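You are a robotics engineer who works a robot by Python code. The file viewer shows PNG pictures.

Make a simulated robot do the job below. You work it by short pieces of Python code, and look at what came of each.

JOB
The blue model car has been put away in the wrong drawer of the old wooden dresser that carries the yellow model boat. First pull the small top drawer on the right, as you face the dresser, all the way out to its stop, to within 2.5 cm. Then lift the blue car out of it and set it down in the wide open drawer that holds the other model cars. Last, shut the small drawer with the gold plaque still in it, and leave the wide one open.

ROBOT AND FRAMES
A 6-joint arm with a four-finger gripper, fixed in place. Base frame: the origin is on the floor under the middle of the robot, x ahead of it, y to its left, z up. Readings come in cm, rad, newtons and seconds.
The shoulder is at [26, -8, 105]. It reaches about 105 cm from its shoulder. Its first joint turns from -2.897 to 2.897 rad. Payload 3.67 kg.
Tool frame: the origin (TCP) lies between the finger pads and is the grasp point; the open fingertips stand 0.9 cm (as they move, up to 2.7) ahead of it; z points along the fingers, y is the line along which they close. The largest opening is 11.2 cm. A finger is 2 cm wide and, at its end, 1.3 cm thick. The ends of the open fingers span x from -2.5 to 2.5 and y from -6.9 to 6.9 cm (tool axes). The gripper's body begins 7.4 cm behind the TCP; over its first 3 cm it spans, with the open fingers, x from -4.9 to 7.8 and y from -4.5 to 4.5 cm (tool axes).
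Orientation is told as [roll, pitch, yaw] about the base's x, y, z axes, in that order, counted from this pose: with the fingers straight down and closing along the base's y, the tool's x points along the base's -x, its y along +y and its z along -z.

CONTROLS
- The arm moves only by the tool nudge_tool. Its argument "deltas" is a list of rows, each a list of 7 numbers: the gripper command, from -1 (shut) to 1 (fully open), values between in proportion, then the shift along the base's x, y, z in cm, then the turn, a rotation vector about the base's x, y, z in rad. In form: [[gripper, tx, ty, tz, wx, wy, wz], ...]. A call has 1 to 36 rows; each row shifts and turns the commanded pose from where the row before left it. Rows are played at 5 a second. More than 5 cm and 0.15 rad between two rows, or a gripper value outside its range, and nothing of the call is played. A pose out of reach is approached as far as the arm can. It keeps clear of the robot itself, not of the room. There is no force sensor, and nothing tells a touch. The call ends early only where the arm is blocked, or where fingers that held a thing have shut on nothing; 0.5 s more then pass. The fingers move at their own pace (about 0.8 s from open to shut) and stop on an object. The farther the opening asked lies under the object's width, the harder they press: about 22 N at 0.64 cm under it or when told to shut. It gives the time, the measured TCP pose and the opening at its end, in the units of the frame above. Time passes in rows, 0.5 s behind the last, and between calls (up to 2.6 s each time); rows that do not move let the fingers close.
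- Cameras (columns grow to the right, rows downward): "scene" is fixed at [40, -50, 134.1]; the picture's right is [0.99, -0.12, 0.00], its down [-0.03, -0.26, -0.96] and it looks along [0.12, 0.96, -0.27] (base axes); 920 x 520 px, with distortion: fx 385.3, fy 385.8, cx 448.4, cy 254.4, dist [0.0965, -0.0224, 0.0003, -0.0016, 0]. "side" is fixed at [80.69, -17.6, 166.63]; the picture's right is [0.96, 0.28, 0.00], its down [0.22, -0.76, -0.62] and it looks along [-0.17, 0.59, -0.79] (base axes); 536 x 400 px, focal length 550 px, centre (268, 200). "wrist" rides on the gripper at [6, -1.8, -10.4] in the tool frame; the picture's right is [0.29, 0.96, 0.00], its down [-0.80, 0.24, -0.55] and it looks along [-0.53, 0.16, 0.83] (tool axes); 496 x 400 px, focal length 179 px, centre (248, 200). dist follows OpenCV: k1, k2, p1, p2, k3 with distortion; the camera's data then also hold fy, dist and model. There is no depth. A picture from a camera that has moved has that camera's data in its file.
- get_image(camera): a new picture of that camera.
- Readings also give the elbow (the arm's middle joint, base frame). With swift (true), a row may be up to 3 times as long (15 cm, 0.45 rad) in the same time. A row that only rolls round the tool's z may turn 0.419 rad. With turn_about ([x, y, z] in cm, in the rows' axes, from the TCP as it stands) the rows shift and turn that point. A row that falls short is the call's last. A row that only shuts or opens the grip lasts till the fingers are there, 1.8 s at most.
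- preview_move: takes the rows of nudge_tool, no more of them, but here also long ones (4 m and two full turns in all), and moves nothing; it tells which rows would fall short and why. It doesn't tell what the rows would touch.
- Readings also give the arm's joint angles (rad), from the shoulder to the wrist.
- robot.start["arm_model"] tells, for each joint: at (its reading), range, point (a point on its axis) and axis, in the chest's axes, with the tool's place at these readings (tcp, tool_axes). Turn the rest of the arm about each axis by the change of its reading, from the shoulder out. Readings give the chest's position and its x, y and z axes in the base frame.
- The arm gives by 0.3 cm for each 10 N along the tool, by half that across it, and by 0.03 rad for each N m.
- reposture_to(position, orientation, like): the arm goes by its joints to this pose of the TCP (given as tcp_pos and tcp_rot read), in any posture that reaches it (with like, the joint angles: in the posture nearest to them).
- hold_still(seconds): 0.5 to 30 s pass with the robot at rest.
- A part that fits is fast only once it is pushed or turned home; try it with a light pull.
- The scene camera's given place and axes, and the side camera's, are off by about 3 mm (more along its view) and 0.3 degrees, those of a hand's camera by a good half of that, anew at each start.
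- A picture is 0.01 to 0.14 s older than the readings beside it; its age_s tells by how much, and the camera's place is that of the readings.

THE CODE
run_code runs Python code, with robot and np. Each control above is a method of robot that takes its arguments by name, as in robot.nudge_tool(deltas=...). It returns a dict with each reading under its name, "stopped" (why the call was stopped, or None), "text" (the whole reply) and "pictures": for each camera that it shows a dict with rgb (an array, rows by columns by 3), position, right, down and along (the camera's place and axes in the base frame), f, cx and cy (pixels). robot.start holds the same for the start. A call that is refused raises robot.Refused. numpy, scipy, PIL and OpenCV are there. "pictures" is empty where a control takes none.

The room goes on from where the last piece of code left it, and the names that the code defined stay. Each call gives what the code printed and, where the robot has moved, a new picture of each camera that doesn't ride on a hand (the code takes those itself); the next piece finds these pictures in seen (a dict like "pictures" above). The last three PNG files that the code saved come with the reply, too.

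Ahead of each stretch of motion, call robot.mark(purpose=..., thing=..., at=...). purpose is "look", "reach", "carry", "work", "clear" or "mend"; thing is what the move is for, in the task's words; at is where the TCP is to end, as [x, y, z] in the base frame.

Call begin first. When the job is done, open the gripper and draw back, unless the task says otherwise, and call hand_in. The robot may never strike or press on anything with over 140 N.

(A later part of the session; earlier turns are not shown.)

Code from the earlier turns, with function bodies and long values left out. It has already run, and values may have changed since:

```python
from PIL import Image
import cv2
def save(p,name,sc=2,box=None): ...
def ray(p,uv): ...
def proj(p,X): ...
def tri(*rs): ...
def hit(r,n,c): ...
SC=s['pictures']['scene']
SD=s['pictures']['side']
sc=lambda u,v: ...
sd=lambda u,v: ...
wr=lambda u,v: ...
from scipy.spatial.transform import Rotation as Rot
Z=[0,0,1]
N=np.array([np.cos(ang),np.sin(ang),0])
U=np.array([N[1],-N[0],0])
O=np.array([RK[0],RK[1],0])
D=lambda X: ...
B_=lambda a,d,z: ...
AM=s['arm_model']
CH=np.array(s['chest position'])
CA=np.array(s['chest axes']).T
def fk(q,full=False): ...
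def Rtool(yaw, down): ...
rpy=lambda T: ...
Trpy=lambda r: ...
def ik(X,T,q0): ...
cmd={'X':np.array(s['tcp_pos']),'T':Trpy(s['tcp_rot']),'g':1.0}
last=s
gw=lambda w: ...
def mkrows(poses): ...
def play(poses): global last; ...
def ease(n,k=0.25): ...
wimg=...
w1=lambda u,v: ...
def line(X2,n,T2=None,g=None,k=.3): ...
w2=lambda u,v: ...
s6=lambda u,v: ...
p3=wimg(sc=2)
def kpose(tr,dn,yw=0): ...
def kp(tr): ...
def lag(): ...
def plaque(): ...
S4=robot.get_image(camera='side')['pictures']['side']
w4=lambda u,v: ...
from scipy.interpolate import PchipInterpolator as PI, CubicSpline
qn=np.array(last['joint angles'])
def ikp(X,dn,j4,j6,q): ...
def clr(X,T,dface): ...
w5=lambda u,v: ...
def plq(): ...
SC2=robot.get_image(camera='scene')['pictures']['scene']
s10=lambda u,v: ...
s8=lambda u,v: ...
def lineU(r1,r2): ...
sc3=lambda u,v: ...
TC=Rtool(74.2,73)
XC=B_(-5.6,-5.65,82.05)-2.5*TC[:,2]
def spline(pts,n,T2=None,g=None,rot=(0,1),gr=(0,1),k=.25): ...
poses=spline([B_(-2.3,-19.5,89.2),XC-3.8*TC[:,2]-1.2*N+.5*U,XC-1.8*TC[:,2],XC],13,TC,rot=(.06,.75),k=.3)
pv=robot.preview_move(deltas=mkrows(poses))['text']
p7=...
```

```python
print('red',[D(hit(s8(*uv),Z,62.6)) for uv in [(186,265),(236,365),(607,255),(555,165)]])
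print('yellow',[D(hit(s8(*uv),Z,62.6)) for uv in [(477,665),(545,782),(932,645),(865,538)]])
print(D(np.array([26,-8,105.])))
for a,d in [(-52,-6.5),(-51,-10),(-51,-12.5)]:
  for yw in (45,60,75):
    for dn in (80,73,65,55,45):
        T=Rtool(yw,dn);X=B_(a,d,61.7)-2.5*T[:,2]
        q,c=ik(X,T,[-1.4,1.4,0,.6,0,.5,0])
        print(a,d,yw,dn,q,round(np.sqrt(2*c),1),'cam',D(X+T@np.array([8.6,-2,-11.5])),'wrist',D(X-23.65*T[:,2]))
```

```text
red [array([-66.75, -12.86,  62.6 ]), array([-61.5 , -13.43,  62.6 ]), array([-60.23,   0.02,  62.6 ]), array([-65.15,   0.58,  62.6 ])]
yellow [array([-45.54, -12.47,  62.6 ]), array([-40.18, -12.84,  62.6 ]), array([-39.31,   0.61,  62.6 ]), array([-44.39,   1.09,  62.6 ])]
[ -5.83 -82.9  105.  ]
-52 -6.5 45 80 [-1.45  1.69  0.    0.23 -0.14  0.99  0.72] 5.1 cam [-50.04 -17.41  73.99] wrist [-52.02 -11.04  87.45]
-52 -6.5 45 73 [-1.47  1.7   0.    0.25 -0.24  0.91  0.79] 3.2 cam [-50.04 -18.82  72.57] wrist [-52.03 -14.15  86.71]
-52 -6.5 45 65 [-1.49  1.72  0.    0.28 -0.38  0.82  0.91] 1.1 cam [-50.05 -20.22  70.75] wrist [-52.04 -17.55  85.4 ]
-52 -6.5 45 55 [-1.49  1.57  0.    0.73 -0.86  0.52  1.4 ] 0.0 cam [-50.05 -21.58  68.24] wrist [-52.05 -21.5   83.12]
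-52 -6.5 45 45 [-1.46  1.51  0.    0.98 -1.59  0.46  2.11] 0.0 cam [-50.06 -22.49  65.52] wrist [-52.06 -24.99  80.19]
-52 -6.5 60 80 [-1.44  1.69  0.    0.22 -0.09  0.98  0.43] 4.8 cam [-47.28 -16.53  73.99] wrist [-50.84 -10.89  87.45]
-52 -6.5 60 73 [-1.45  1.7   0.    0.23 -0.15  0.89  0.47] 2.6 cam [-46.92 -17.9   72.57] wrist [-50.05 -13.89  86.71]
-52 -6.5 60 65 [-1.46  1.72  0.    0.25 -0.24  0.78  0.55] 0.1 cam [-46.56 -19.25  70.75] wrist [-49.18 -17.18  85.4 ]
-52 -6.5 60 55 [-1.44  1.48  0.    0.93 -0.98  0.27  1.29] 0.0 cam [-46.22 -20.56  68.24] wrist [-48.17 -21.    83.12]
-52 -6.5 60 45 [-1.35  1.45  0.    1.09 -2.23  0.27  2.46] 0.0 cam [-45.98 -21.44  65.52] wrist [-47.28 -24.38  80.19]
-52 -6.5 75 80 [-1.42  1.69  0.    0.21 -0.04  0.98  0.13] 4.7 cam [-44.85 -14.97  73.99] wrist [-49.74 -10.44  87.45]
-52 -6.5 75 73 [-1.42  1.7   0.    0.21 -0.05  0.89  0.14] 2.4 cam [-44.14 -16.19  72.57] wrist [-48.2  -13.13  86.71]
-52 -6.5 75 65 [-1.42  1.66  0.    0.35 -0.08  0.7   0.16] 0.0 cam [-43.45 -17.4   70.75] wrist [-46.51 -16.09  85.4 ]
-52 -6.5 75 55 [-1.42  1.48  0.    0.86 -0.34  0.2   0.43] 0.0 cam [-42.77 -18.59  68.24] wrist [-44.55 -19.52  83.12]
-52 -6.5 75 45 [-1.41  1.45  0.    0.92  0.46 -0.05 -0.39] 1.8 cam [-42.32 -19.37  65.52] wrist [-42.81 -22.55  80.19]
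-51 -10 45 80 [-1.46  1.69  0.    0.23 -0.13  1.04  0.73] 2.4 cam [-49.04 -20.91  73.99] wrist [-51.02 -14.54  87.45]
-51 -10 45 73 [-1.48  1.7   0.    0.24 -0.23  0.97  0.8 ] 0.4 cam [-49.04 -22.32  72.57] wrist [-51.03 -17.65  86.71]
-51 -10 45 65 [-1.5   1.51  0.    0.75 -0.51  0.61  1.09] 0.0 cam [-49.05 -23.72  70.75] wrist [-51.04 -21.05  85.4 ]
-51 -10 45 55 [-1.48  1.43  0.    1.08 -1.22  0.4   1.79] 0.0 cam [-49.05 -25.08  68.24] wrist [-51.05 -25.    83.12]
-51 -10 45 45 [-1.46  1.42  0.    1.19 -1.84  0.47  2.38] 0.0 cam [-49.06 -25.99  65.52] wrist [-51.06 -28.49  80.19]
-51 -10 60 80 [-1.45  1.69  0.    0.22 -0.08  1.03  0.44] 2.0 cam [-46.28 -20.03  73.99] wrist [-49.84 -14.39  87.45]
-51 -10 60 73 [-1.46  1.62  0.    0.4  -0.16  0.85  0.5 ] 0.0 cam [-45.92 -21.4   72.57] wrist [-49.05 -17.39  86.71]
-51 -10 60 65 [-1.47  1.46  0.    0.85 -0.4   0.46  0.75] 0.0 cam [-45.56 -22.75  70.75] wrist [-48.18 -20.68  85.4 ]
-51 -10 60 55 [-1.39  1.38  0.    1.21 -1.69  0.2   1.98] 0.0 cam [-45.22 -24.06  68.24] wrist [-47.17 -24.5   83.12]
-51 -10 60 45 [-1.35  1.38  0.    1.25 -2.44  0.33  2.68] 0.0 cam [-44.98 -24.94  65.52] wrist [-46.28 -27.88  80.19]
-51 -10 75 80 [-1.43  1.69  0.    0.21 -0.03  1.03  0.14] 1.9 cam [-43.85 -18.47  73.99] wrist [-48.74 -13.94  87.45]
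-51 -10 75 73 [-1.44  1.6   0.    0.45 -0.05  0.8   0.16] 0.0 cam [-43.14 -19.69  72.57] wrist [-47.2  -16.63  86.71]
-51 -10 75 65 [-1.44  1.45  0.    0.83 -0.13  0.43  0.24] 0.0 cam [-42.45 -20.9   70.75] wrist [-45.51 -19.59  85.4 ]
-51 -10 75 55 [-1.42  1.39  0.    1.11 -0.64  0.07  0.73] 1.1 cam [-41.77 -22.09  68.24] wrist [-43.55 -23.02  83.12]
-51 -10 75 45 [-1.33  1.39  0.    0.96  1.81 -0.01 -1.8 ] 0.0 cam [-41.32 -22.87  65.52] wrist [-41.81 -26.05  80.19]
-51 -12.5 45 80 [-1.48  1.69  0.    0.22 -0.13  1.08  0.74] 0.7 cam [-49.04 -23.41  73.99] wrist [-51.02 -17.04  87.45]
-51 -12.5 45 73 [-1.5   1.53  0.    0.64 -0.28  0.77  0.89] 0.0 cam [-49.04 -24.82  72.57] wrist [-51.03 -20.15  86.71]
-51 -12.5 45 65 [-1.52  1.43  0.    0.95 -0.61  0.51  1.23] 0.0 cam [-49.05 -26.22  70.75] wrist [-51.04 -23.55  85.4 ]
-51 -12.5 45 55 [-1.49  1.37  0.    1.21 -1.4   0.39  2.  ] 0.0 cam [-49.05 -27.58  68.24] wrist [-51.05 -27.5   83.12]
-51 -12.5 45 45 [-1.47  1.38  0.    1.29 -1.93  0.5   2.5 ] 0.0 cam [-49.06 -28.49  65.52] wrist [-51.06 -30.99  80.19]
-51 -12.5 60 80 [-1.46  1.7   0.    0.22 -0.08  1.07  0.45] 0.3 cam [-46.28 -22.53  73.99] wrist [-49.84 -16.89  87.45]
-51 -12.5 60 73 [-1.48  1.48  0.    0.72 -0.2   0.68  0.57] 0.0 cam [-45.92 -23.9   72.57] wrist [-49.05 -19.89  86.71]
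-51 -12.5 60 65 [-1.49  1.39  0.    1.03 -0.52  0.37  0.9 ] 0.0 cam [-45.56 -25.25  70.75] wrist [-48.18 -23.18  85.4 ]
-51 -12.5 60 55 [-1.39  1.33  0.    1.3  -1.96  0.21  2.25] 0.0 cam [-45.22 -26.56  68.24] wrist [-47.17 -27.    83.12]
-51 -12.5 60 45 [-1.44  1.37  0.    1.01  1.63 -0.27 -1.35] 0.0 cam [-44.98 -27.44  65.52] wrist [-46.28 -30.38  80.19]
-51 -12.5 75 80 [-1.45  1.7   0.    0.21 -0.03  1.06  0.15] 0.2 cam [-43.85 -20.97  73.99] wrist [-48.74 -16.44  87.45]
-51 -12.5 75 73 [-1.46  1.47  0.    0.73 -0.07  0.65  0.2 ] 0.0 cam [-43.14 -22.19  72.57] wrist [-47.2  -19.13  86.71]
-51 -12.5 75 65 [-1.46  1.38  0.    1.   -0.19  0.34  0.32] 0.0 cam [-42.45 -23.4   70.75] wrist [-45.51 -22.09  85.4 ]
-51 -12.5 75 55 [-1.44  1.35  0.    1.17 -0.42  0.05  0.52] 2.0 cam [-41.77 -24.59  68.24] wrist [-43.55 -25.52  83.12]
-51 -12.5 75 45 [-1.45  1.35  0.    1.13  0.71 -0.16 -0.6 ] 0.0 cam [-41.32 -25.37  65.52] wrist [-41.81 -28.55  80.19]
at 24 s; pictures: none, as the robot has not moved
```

```python
w3=lambda u,v:ray(p3,(u/2,v/2))
print('panel inner',lineU(w3(700,114),sd(900,840)),'outer',lineU(w3(760,75),sd(880,845)))
print([D(hit(sd(*uv),Z,77.8)) for uv in [(478,202),(1113,1158),(463,206),(1090,1166)]])
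def rect(c,ax,l,w):
    ax=np.array(ax);n=np.array([ax[1],-ax[0]]);return np.array([c+sa*l*ax+sb*w*n for sa,sb in [(-1,-1),(-1,1),(1,1),(1,-1)]])
def pd(A,Bp):
    m=-max(max(cv2.pointPolygonTest(Bp.astype(np.float32),tuple(map(float,p)),True) for p in A),max(cv2.pointPolygonTest(A.astype(np.float32),tuple(map(float,p)),True) for p in Bp));return m
YEL=rect(np.array([-42.35,-5.9]),[.074,.997],7,2.95);RED=rect(np.array([-63.4,-6.4]),[.106,.994],7,2.95)
SH=CH+CA@np.array(AM['point'][1])
def ev(a,d,yw,dn,fl=60.4):
    T=Rtool(yw,dn);ln=np.radians(90-dn);X=B_(a,d,fl+.4+2.5*np.sin(ln))-2.5*T[:,2]
    th=np.radians(yw-45.2);ax=[-np.sin(th),np.cos(th)];c=np.array([a,d])
    car=rect(c,ax,7,2.95);fin=rect(c-np.array(ax)*.5,ax,2.7,3.3+1.3)
    cam=min(D(X+T@np.array(p))[1] for p in [(8.3,-.9,-11.3),(7.4,-3.8,-11.3),(7,-1,-13.5)])+20.5
    return X,T,dict(y=min(pd(car,YEL),pd(fin,YEL)),r=min(pd(car,RED),pd(fin,RED)),cam=cam)
res=[]
for dn in (73,69,65,62,59):
    best=[]
    for yw in (45,50,55,60,65,70,75):
        for a in np.arange(-53.5,-50,.5):
            for d in np.arange(-10,-2,.5):
                X,T,m=ev(a,d,yw,dn)
                if m['y']>.8 and m['r']>.8 and m['cam']>1.2:
                    q,c=ik(X,T,[-1.45,1.5,0,.8,-.3,.5,.6]);best.append((q[3]-np.sqrt(2*c),a,d,yw,{k:round(v,1) for k,v in m.items()},q));break
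    best.sort(key=lambda x:-x[0])
    for b in best[:3]:print(dn,b)
```

```text
panel inner [-21.41  77.53] outer [-22.59  77.32]
[array([-71.87, -21.17,  77.8 ]), array([ 20.44, -21.47,  77.8 ]), array([-71.98, -22.48,  77.8 ]), array([ 20.19, -22.81,  77.8 ])]
73 (np.float64(-0.679307876543531), np.float64(-52.5), np.float64(-9.0), 75, {'y': 1.0, 'r': 1.7, 'cam': np.float64(1.6)}, array([-1.44,  1.71,  0.  ,  0.21, -0.05,  0.91,  0.16]))
73 (np.float64(-0.8244361700213273), np.float64(-52.0), np.float64(-8.5), 70, {'y': 0.9, 'r': 2.5, 'cam': np.float64(1.5)}, array([-1.44,  1.71,  0.  ,  0.22, -0.08,  0.91,  0.26]))
73 (np.float64(-0.8950564259035448), np.float64(-53.0), np.float64(-9.0), 75, {'y': 1.5, 'r': 1.2, 'cam': np.float64(1.6)}, array([-1.45,  1.71,  0.  ,  0.21, -0.06,  0.91,  0.17]))
69 (np.float64(0.08126315071000967), np.float64(-53.0), np.float64(-8.5), 75, {'y': 1.2, 'r': 1.1, 'cam': np.float64(1.4)}, array([-1.45,  1.71,  0.  ,  0.21, -0.07,  0.85,  0.17]))
69 (np.float64(-0.06805565377131137), np.float64(-52.5), np.float64(-8.0), 70, {'y': 1.2, 'r': 1.9, 'cam': np.float64(1.4)}, array([-1.45,  1.71,  0.  ,  0.22, -0.11,  0.85,  0.28]))
69 (np.float64(-0.27466318664521355), np.float64(-52.0), np.float64(-7.5), 65, {'y': 1.1, 'r': 2.8, 'cam': np.float64(1.4)}, array([-1.45,  1.71,  0.  ,  0.23, -0.15,  0.85,  0.39]))
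65 (np.float64(0.5288217097304143), np.float64(-53.0), np.float64(-8.0), 75, {'y': 1.2, 'r': 1.1, 'cam': np.float64(1.4)}, array([-1.45,  1.58,  0.  ,  0.53, -0.1 ,  0.61,  0.21]))
65 (np.float64(0.5085064182798431), np.float64(-52.5), np.float64(-7.5), 70, {'y': 1.1, 'r': 1.9, 'cam': np.float64(1.3)}, array([-1.45,  1.59,  0.  ,  0.51, -0.16,  0.62,  0.34]))
65 (np.float64(0.4637831582157896), np.float64(-52.0), np.float64(-7.0), 65, {'y': 1.0, 'r': 2.7, 'cam': np.float64(1.2)}, array([-1.45,  1.62,  0.  ,  0.46, -0.22,  0.66,  0.46]))
62 (np.float64(0.6304456907891791), np.float64(-53.0), np.float64(-7.5), 75, {'y': 1.2, 'r': 1.0, 'cam': np.float64(1.5)}, array([-1.44,  1.54,  0.  ,  0.63, -0.13,  0.49,  0.24]))
62 (np.float64(0.6236124364366834), np.float64(-52.5), np.float64(-7.0), 70, {'y': 1.1, 'r': 1.8, 'cam': np.float64(1.3)}, array([-1.45,  1.55,  0.  ,  0.62, -0.22,  0.5 ,  0.39]))
62 (np.float64(0.5988224981681104), np.float64(-52.0), np.float64(-6.5), 65, {'y': 1.1, 'r': 2.7, 'cam': np.float64(1.3)}, array([-1.45,  1.57,  0.  ,  0.6 , -0.29,  0.53,  0.54]))
59 (np.float64(0.7168916020429403), np.float64(-52.5), np.float64(-6.5), 70, {'y': 1.2, 'r': 1.8, 'cam': np.float64(1.5)}, array([-1.44,  1.52,  0.  ,  0.72, -0.3 ,  0.39,  0.47]))
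59 (np.float64(0.7116747228363222), np.float64(-53.0), np.float64(-7.0), 75, {'y': 1.2, 'r': 1.0, 'cam': np.float64(1.6)}, array([-1.44,  1.52,  0.  ,  0.71, -0.18,  0.38,  0.28]))
59 (np.float64(0.7037575722162531), np.float64(-52.0), np.float64(-6.0), 65, {'y': 1.1, 'r': 2.6, 'cam': np.float64(1.4)}, array([-1.45,  1.53,  0.  ,  0.7 , -0.4 ,  0.41,  0.64]))
at 24 s; pictures: none, as the robot has not moved
```

```python
TC=Rtool(74.2,63);TIPH=.35+2.5*np.sin(np.radians(27))
XC=B_(-5.6-.49*.5,-5.65+.87*.5,80.9+TIPH)-2.5*TC[:,2];print(D(XC))
TP=Rtool(58,63);tp=lambda a,d,z:B_(a,d,z)-2.5*TP[:,2]
XP=tp(-52.3,-6.4,60.4+TIPH)
g_poses=line(XC,3,TC,gw(6.4))+[(XC,TC,-1)]
keep=dict(cmd);cmd.update(X=XC,T=TC,g=-1)
def carry():return spline([XC+np.array([0,0,1.5])-.4*N,B_(-4.7,-11,89.5),B_(-8,-12.3,95.3),B_(-16,-12.5,97),B_(-32,-12.5,96.3),tp(-46,-11,90.5),tp(-51.5,-9.3,83),tp(-52.3,-6.6,74)],30,TP,rot=(.12,.7),k=.25)
cp=carry();cmd.update(keep)
q=np.array(last['joint angles'])
for X,T,g in cp+[(XP,TP,-1)]:
    q,c=ik(X,T,q);print(D(X),q,round(c,3))
allp=g_poses+cp+[(XP,TP,-1),(XP-np.array([0,0,1]),TP,-1)]
pv=robot.preview_move(deltas=mkrows(allp))['text'];print(pv)
if 'every row' in pv:
    robot.mark(purpose='reach',thing='blue model car',at=XC.tolist())
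    play(g_poses);p8=wimg()
```

```text
[-5.29 -6.21 84.61]
[-5.3  -6.24 84.84] [-0.8   0.92  0.    1.28  0.42  0.55 -0.82] 0.0
[-5.3  -6.39 85.49] [-0.8   0.91  0.    1.29  0.42  0.56 -0.81] 0.0
[-5.28 -6.77 86.39] [-0.8   0.89  0.    1.31  0.42  0.56 -0.81] 0.0
[-5.   -7.89 87.34] [-0.79  0.85  0.    1.35  0.43  0.56 -0.82] 0.0
[-4.56 -9.76 88.38] [-0.78  0.8   0.    1.42  0.44  0.54 -0.85] 0.0
[ -4.88 -11.16  89.88] [-0.79  0.75  0.    1.48  0.44  0.54 -0.85] 0.0
[ -6.04 -11.76  92.56] [-0.81  0.7   0.    1.5   0.41  0.55 -0.78] 0.0
[ -7.74 -12.23  95.12] [-0.84  0.65  0.    1.52  0.36  0.56 -0.69] 0.0
[-10.24 -12.56  96.16] [-0.89  0.63  0.    1.54  0.31  0.55 -0.6 ] 0.0
[-13.6  -12.53  96.83] [-0.95  0.62  0.    1.55  0.25  0.53 -0.47] 0.0
[-16.88 -12.51  97.  ] [-1.01  0.62  0.    1.55  0.18  0.51 -0.33] 0.0
[-20.03 -12.54  96.95] [-1.07  0.63  0.    1.55  0.11  0.49 -0.2 ] 0.0
[-23.21 -12.56  96.84] [-1.12  0.64  0.    1.55  0.03  0.48 -0.05] 0.0
[-26.4  -12.55  96.68] [-1.17  0.66  0.    1.54 -0.05  0.48  0.09] 0.0
[-29.56 -12.53  96.48] [-1.22  0.68  0.    1.51 -0.12  0.48  0.22] 0.0
[-32.69 -12.49  96.24] [-1.27  0.7   0.    1.48 -0.19  0.5   0.34] 0.0
[-35.97 -12.52  95.8 ] [-1.32  0.74  0.    1.44 -0.24  0.52  0.45] 0.0
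[-39.29 -12.55  95.1 ] [-1.36  0.78  0.    1.39 -0.29  0.54  0.54] 0.0
[-42.42 -12.49  94.18] [-1.4   0.82  0.    1.33 -0.32  0.57  0.62] 0.0
[-45.13 -12.23  93.06] [-1.43  0.88  0.    1.26 -0.34  0.6   0.66] 0.0
[-47.4  -11.76  91.45] [-1.45  0.94  0.    1.18 -0.34  0.62  0.68] 0.0
[-49.5  -11.24  88.86] [-1.47  1.01  0.    1.11 -0.35  0.62  0.7 ] 0.0
[-50.99 -10.61  86.  ] [-1.48  1.09  0.    1.03 -0.36  0.63  0.72] 0.0
[-51.68  -9.93  83.57] [-1.48  1.15  0.    0.97 -0.36  0.63  0.72] 0.0
[-52.07  -9.31  81.43] [-1.48  1.2   0.    0.91 -0.35  0.63  0.71] 0.0
[-52.24  -8.77  79.61] [-1.48  1.25  0.    0.86 -0.35  0.64  0.71] 0.0
[-52.24  -8.32  78.15] [-1.47  1.29  0.    0.81 -0.35  0.64  0.7 ] 0.0
[-52.16  -7.98  77.08] [-1.47  1.32  0.    0.78 -0.34  0.64  0.69] 0.0
[-52.08  -7.78  76.44] [-1.47  1.33  0.    0.77 -0.34  0.64  0.69] 0.0
[-52.05  -7.71  76.23] [-1.47  1.34  0.    0.76 -0.34  0.64  0.69] 0.0
[-52.05  -7.51  64.11] [-1.47  1.66  0.    0.41 -0.32  0.68  0.67] 0.0
every row is in reach
stopped None t 25.9 D [-5.29 -6.28 84.56] cmdD [-5.29 -6.21 84.61] w 5.39 roterr [ 2.  0. -1.] q [-0.796, 0.922, 0.0, 1.288, 0.431, 0.548, -0.824]
at 26 s; pictures: scene, side, w.png
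```

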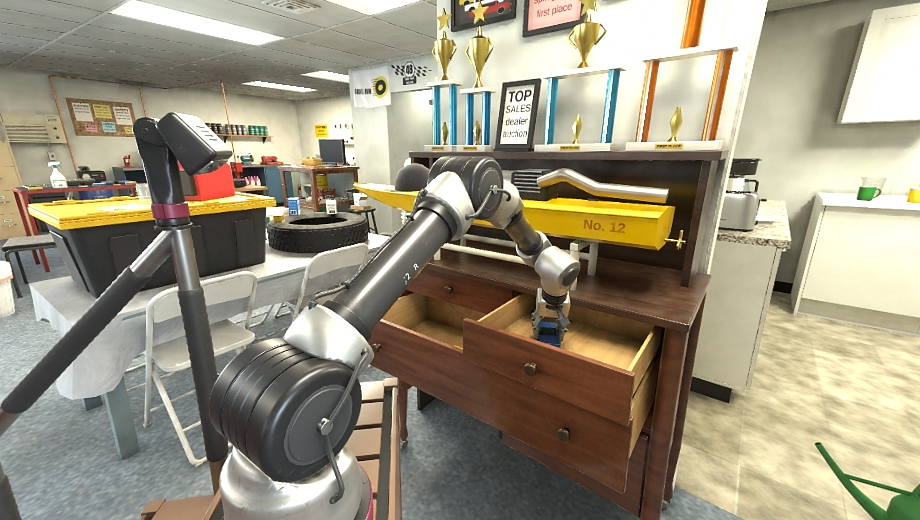

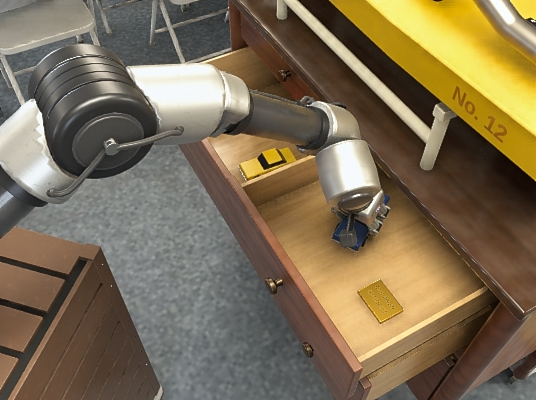

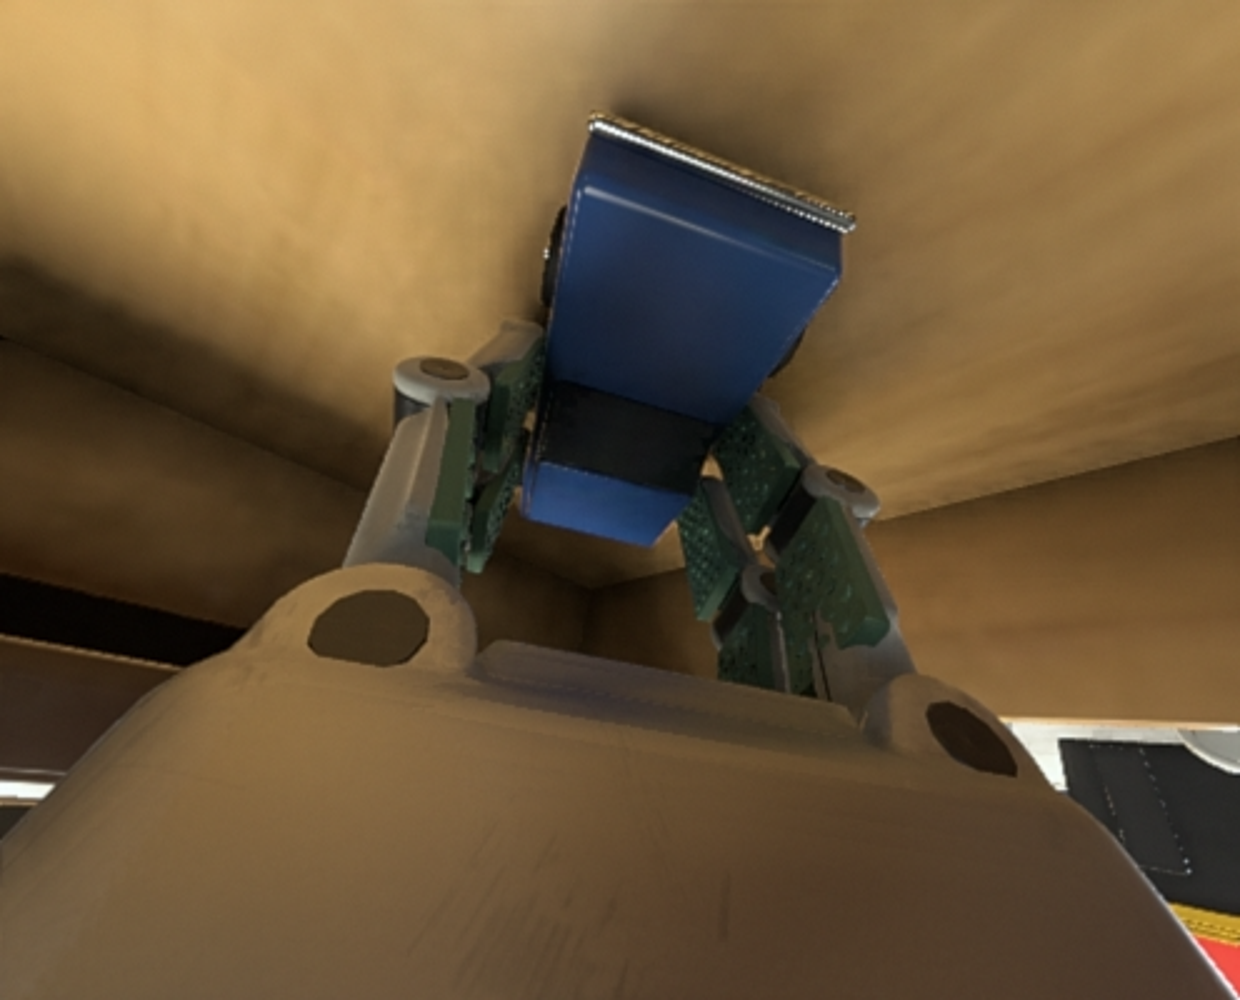

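```python
robot.mark(purpose='carry',thing='blue model car',at=XP.tolist())
play(carry());p9=wimg()
save(robot.get_image(camera='side')['pictures']['side'],'a.png',5,(100,20,340,220))
save(robot.get_image(camera='scene')['pictures']['scene'],'b.png',5,(300,220,520,420))
```

```text
stopped None t 32.3 D [-51.99  -7.67  76.18] cmdD [-52.05  -7.71  76.23] w 5.39 roterr [4. 3. 6.] q [-1.468, 1.328, 0.0, 0.777, -0.339, 0.628, 0.682]
at 32 s; pictures: scene, side, w.png, a.png, b.png
```

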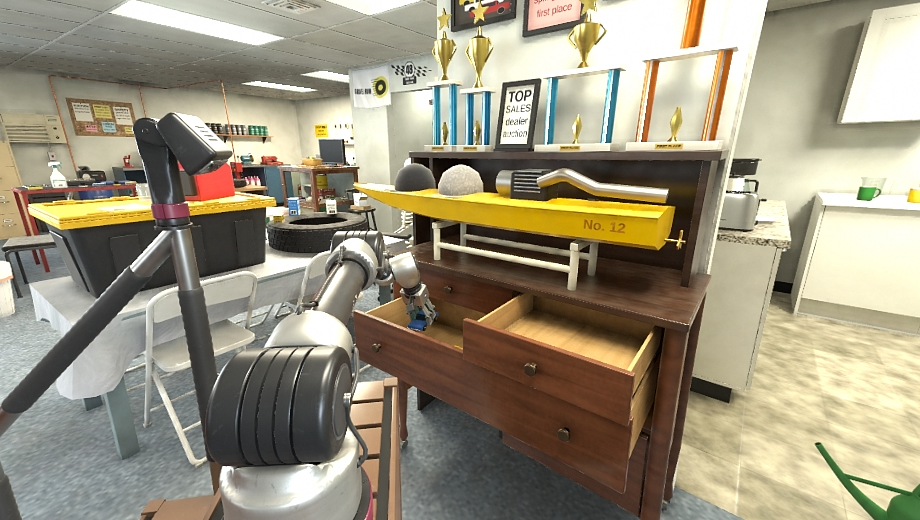

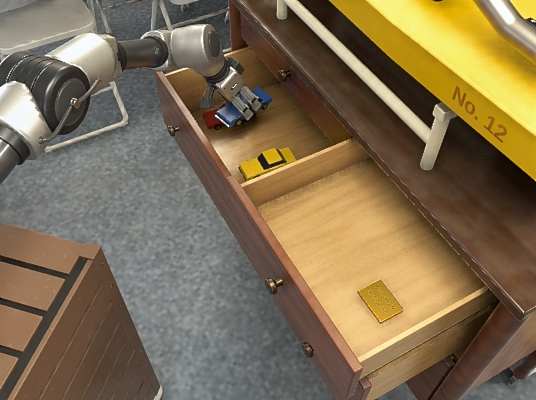

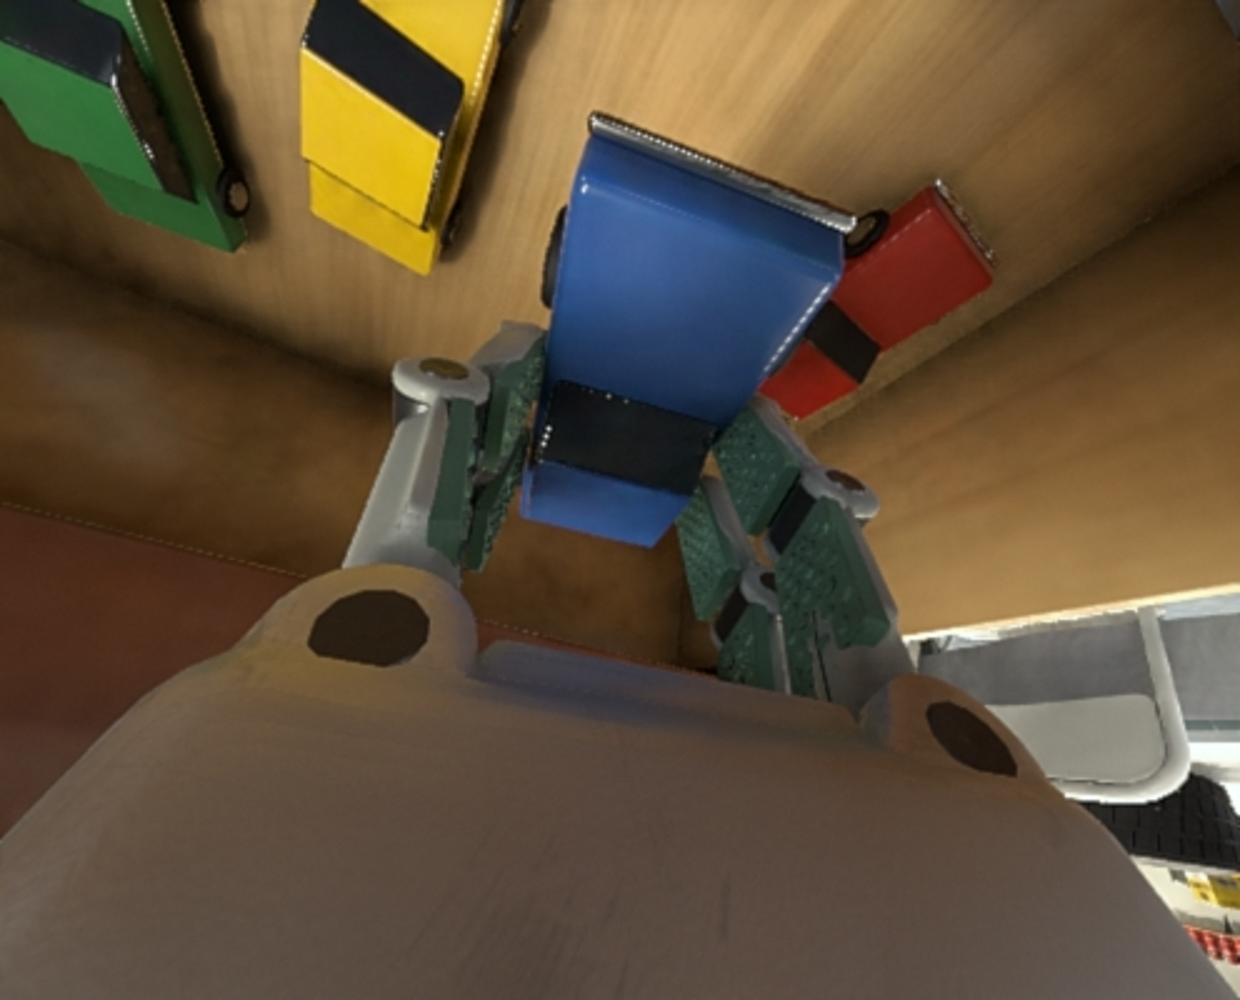

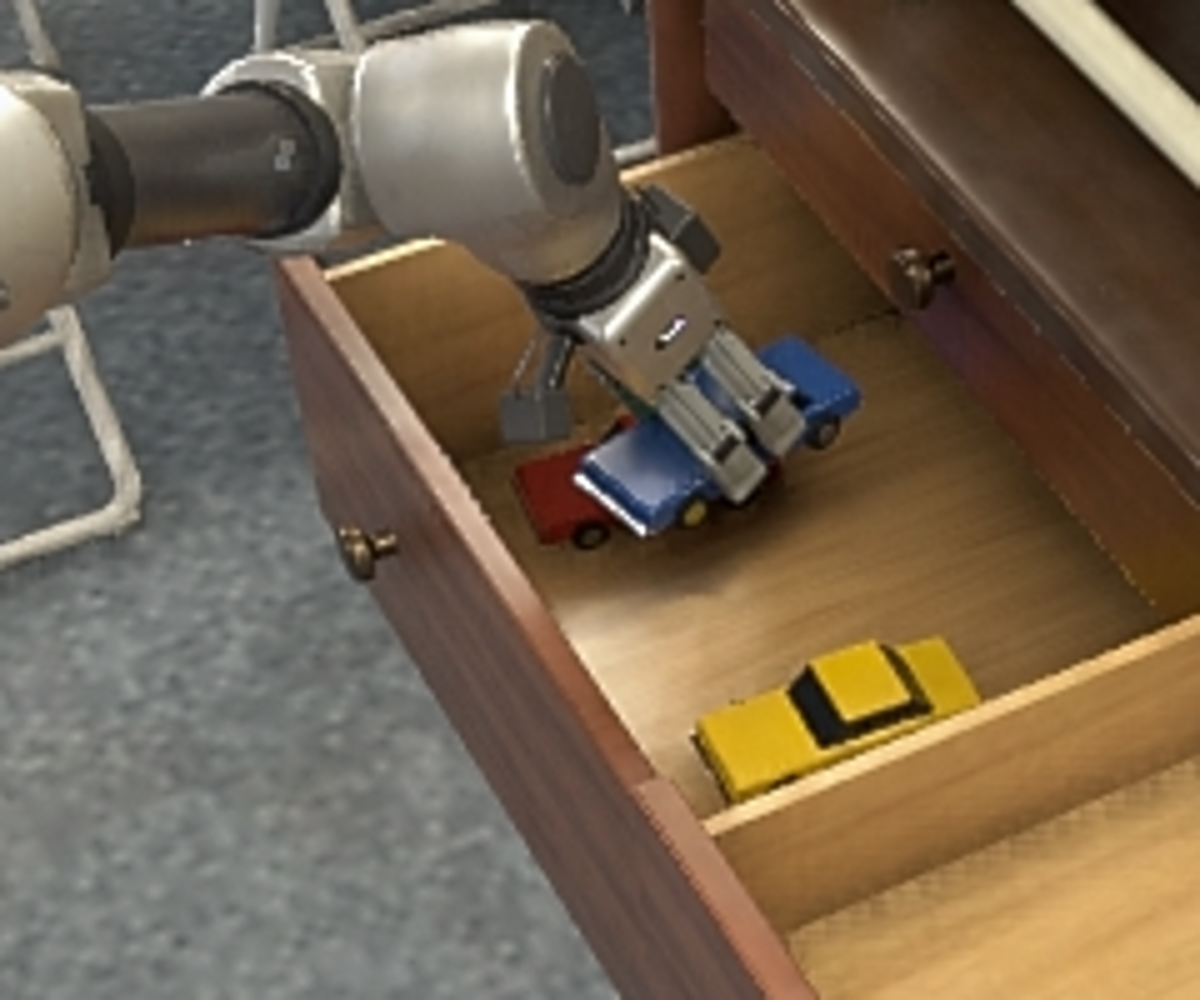

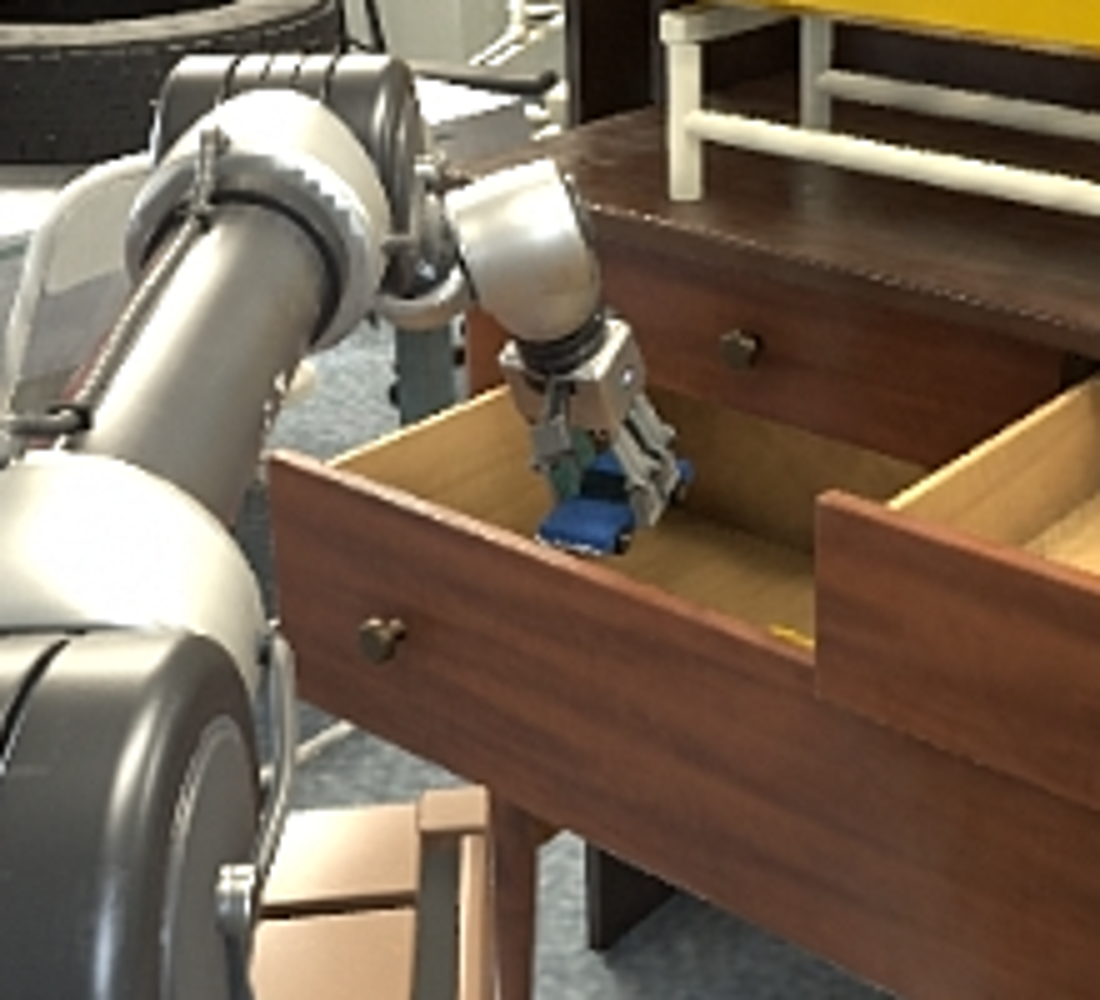

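```python
w9=lambda u,v:ray(p9,(u/2.5,v/2.5));w7=lambda u,v:ray(p7,(u/2.5,v/2.5))
for n,a,b in [('yroof',(303,42),(712,675)),('yroof',(443,135),(657,575)),('yroof',(303,158),(818,640)),('yroof',(423,228),(760,545)),('ytr',(311,211),(932,645)),('ytr',(430,275),(865,538)),('rhub',(868,234),(305,378)),('rbon',(930,198),(236,365)),('rbon',(990,285),(186,265))]:
    X,e=tri(w9(*a),s8(*b));print(n,D(X),e)
for a,b in [((529,469),(535,420)),((681,505),(333,325)),((513,541),(615,290)),((642,570),(420,200)),((570,192),(405,718)),((806,273),(155,595))]:
    X,e=tri(w7(*a),s10(*b));print('blue',D(X),e)
X,e=tri(ray(SD,(100+535/5,20+418/5)),ray(SC,(300+553/5,220+440/5)));print('cam housing',D(X),e,D(p9['position']))
print('cam left edge',D(hit(ray(SD,(100+501/5,20+420/5)),U,O@U+D(X)[0]-.5)))
for yw,a,d in [(58,-52.3,-6.4),(60,-52,-6.4),(62,-52,-6.4)]:
    T=Rtool(yw,63);Xq=B_(a,d,60.4+TIPH)-2.5*T[:,2]
    q,c=ik(Xq,T,last['joint angles']);x,t,pts=fk(q,1)
    fa=pts[4]-pts[3];ax=np.cross(pts[5]-pts[4],t[:,2])
    q2=q.copy();q2[4]+=np.pi;fe=(fk(q2,1)[2][5]+pts[5])/2
    print(q,'wrist',D(pts[5]),'forearm end',D(fe),'j4',D(pts[4]),'cam',[D(Xq+T@np.array(p))[1].round(1) for p in [(8.3,-.9,-11.3),(7,-1,-13.5)]])
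```

```text
yroof [-39.66  -7.11  65.1 ] [0.11, 0.11]
yroof [-43.96  -6.84  65.29] [0.04, 0.04]
yroof [-39.37  -3.47  65.15] [0.17, 0.17]
yroof [-43.7   -3.17  65.19] [0.1, 0.1]
ytr [-38.68   0.24  63.49] [0.07, 0.07]
ytr [-43.85   0.76  63.27] [0.01, 0.01]
rhub [-60.33 -11.29  62.04] [0.16, 0.16]
rbon [-59.84 -13.84  64.18] [0.2, 0.2]
rbon [-66.91 -12.61  62.15] [0.25, 0.25]
blue [-3.28 -5.22 84.8 ] [0.23, 0.23]
blue [-8.12 -6.17 83.08] [0.06, 0.06]
blue [-5.09 -1.93 84.59] [0.28, 0.28]
blue [-9.31 -3.45 83.93] [0.07, 0.07]
blue [ -0.01 -10.2   83.24] [0.02, 0.02]
blue [ -4.57 -12.45  82.63] [0.18, 0.18]
cam housing [-47.04 -18.82  84.21] [0.02, 0.02] [-47.99 -16.95  82.79]
cam left edge [-47.54 -20.21  84.27]
[-1.47  1.66  0.    0.41 -0.32  0.68  0.67] wrist [-49.67 -17.98  85.18] forearm end [-54.12 -22.88  83.25] j4 [-39.97 -40.46  95.28] cam [np.float64(-19.5), np.float64(-19.3)]
[-1.46  1.62  0.    0.48 -0.31  0.63  0.63] wrist [-48.96 -17.88  85.18] forearm end [-53.44 -22.8   83.35] j4 [-39.73 -40.09  96.28] cam [np.float64(-19.4), np.float64(-19.2)]
[-1.45  1.61  0.    0.5  -0.29  0.61  0.58] wrist [-48.56 -17.76  85.18] forearm end [-53.13 -22.65  83.48] j4 [-39.57 -39.91  96.59] cam [np.float64(-19.2), np.float64(-19.0)]
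at 32 s; pictures: none, as the robot has not moved
```

```python
def fend(q):
    q=np.array(q,float);x,t,pts=fk(q,1);q2=q.copy();q2[4]+=np.pi;fe=(fk(q2,1)[2][5]+pts[5])/2
    fa=fe-pts[4];fa/=np.linalg.norm(fa);j5=pts[5]-fe;j5/=np.linalg.norm(j5)
    return fe,np.c_[fa,j5,np.cross(fa,j5)]
fe,F=fend(last['joint angles']);print(D(fe),(proj(SC,fe)-[300,220])*5,(proj(SD,fe)-[100,20])*5)
SC9=robot.get_image(camera='scene')['pictures']['scene'];SD9=robot.get_image(camera='side')['pictures']['side']
def overlay(p,q,box,scl,name):
    fe,F=fend(q);im=np.array(Image.fromarray(p['rgb'].astype(np.uint8)).crop(box).resize(((box[2]-box[0])*scl,(box[3]-box[1])*scl),Image.BICUBIC))
    px=lambda X:tuple(int(v) for v in (proj(p,X)-box[:2])*scl)
    for t in np.linspace(0,6.283,40):
        cv2.circle(im,px(fe+F@[-8,4.5*np.cos(t),4.5*np.sin(t)]),2,(255,0,0),-1)
        cv2.circle(im,px(fe+F@[4.5*np.cos(t),0,4.5*np.sin(t)]),2,(0,255,0),-1)
    cv2.circle(im,px(fe),4,(0,0,255),-1);Image.fromarray(im).save(name)
overlay(SC9,last['joint angles'],(350,225,440,310),10,'a.png');overlay(SD9,last['joint angles'],(110,10,240,100),8,'b.png');overlay(S4,qn,(50,230,170,380),6,'c.png')
```

```text
[-53.93 -23.32  95.57] [420.49 269.87] [343.59 149.72]
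at 32 s; pictures: a.png, b.png, c.png
```

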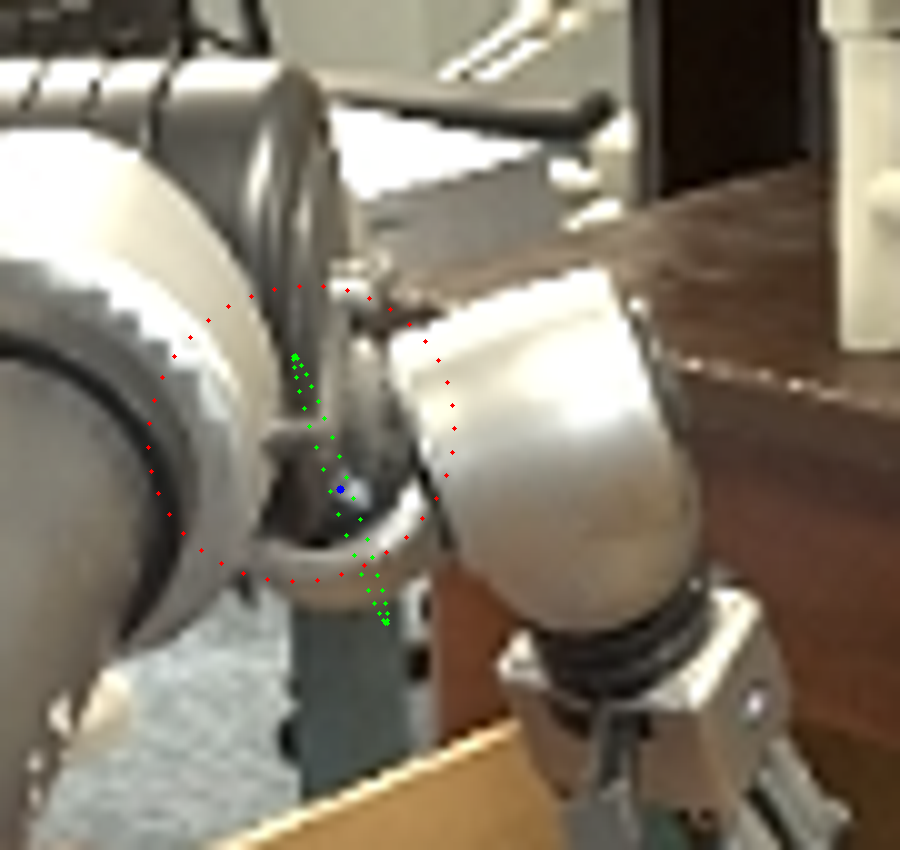

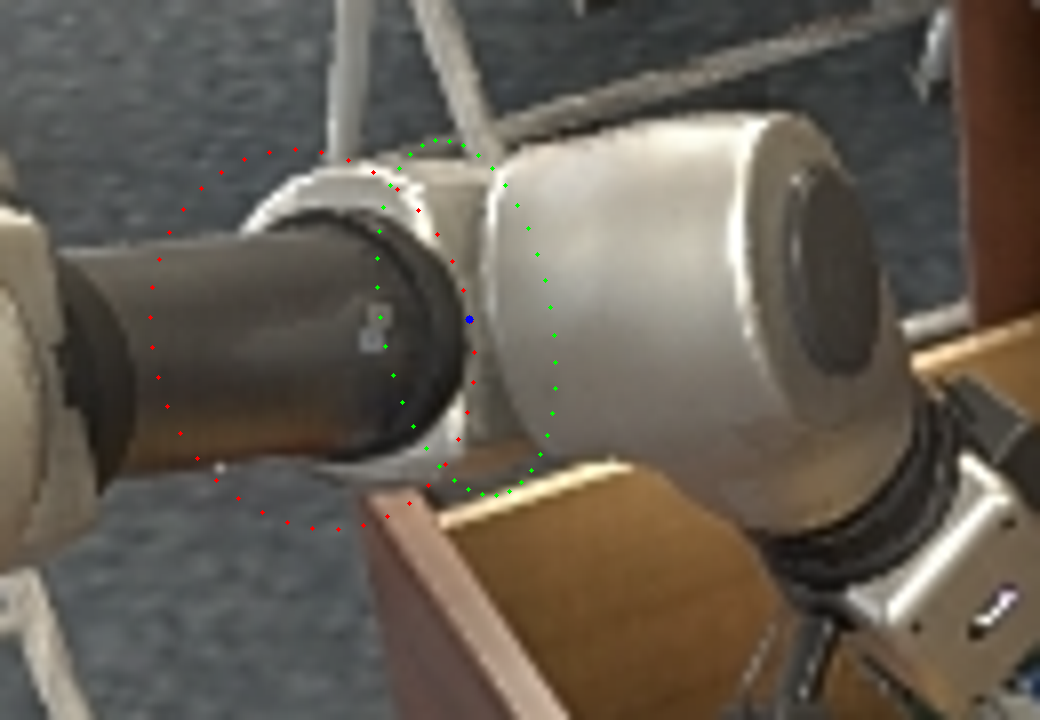

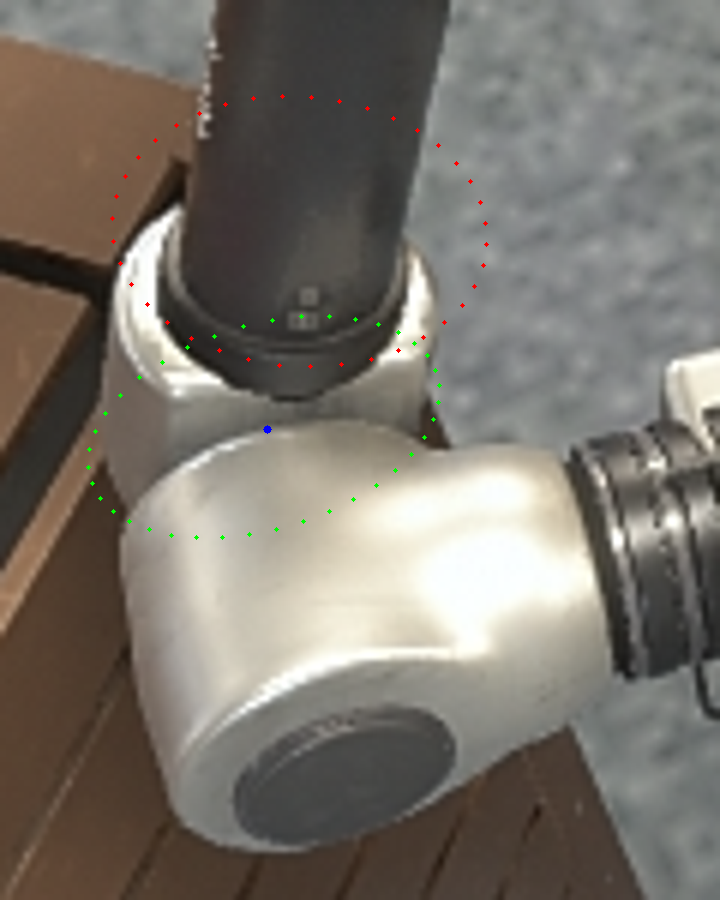

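```python
XP=tp(-51.9,-6.0,61.1+TIPH)
poses=spline([tp(-52,-6.0,70.5),XP],11,k=.4)
pv=robot.preview_move(deltas=mkrows(poses))['text'];print(pv)
if 'every row' in pv:
    robot.mark(purpose='carry',thing='blue model car',at=XP.tolist())
    play(poses);p10=wimg()
    save(robot.get_image(camera='side')['pictures']['side'],'a.png',6,(130,40,320,200))
```

```text
every row is in reach
stopped None t 34.8 D [-51.62  -7.17  64.91] cmdD [-51.65  -7.11  64.81] w 5.39 roterr [3. 1. 5.] q [-1.459, 1.609, 0.0, 0.476, -0.326, 0.644, 0.663]
at 35 s; pictures: scene, side, w.png, a.png
```

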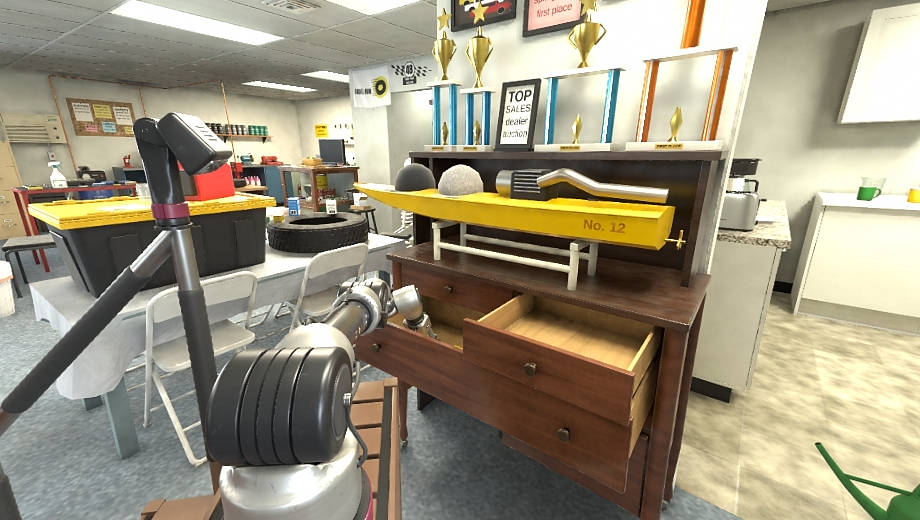

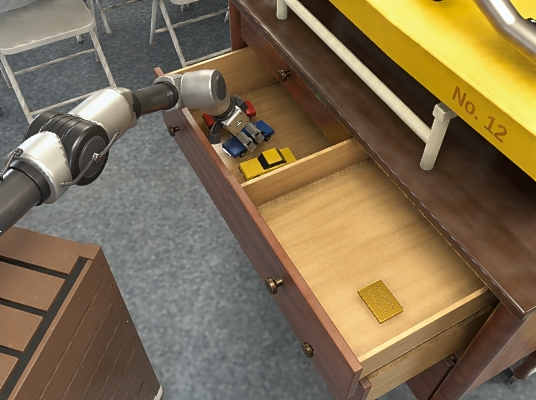

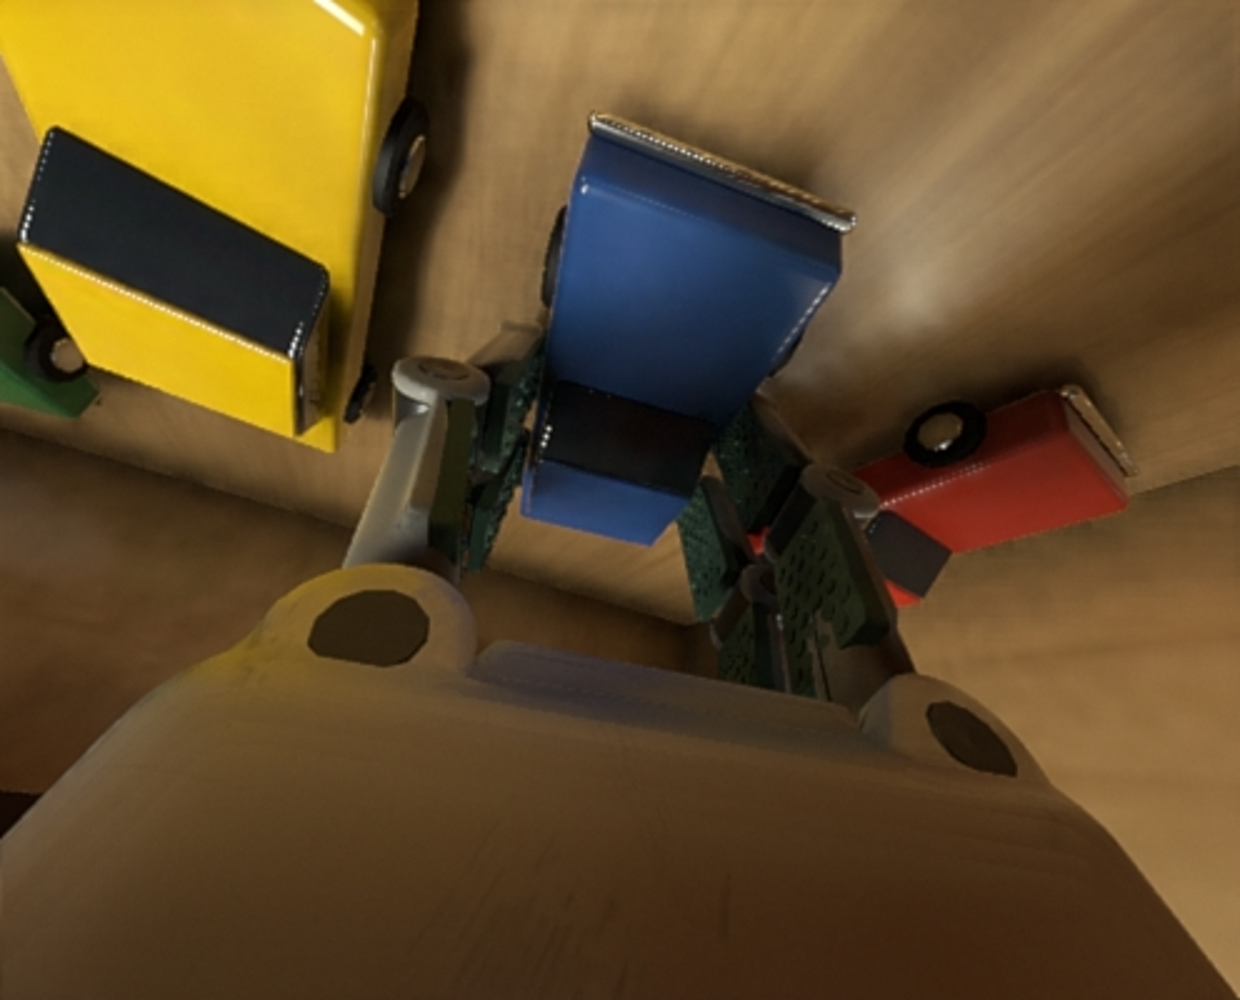

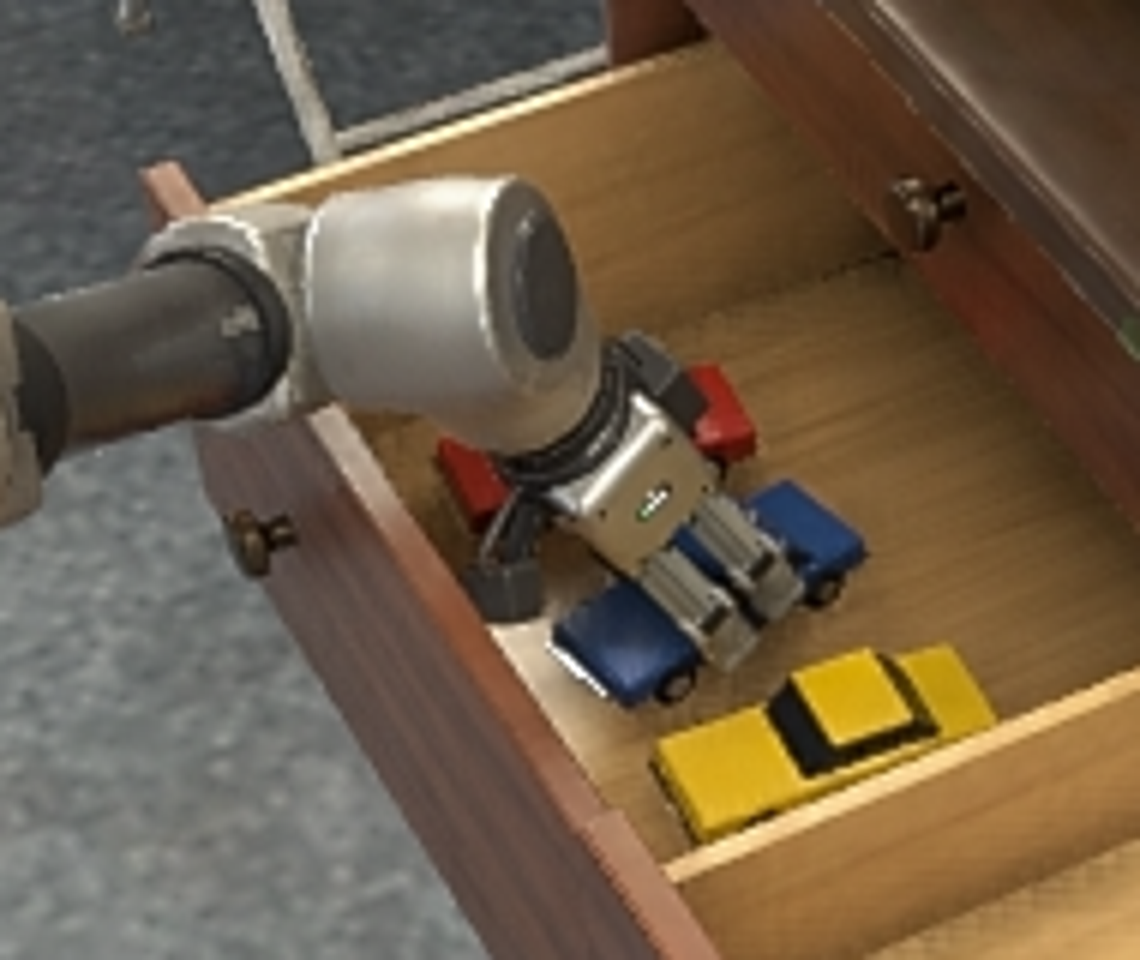

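```python
w10=lambda u,v:ray(p10,(u/2.5,v/2.5));sb=lambda u,v:ray(SD,(130+u/6,40+v/6))
for n,rs in [('red hub',(w10(942,432),s8(305,378))),('red hub ww',(w10(942,432),w9(868,234))),('green hub',(w10(66,355),w9(237,195))),('blue hub',(w10(546,253),sb(679,688))),('blue bumper',(w10(852,224),sb(548,645))),('blue bumper',(w10(592,124),sb(607,697))),('yroof',(w10(292,358),s8(657,575))),('yroof',(w10(20,243),s8(712,675))),('yroof ww',(w10(20,243),w9(303,42)))]:
    X,e=tri(*rs);print(n,D(X),e)
a=p9['rgb'][40:220,215:345].astype(np.float32).mean(2);b=p10['rgb'][40:220,215:345].astype(np.float32).mean(2)
print(cv2.phaseCorrelate(a,b),D(p10['position']))
```

```text
red hub [-61.15 -10.86  61.06] [0.26, 0.26]
red hub ww [-60.71 -10.85  61.3 ] [0.08, 0.08]
green hub [-34.52   3.17  61.65] [0.02, 0.02]
blue hub [-47.88 -10.23  62.42] [0.05, 0.05]
blue bumper [-52.24 -14.16  63.08] [0.17, 0.17]
blue bumper [-47.77 -13.49  63.81] [0.22, 0.22]
yroof [-44.03  -6.81  65.1 ] [0.11, 0.11]
yroof [-39.79  -7.1   64.95] [0.07, 0.07]
yroof ww [-39.53  -6.78  64.78] [0.04, 0.04]
((0.5343913280448902, -0.007151998238910551), 0.42542633213624054) [-47.67 -16.34  71.37]
at 35 s; pictures: none, as the robot has not moved
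```

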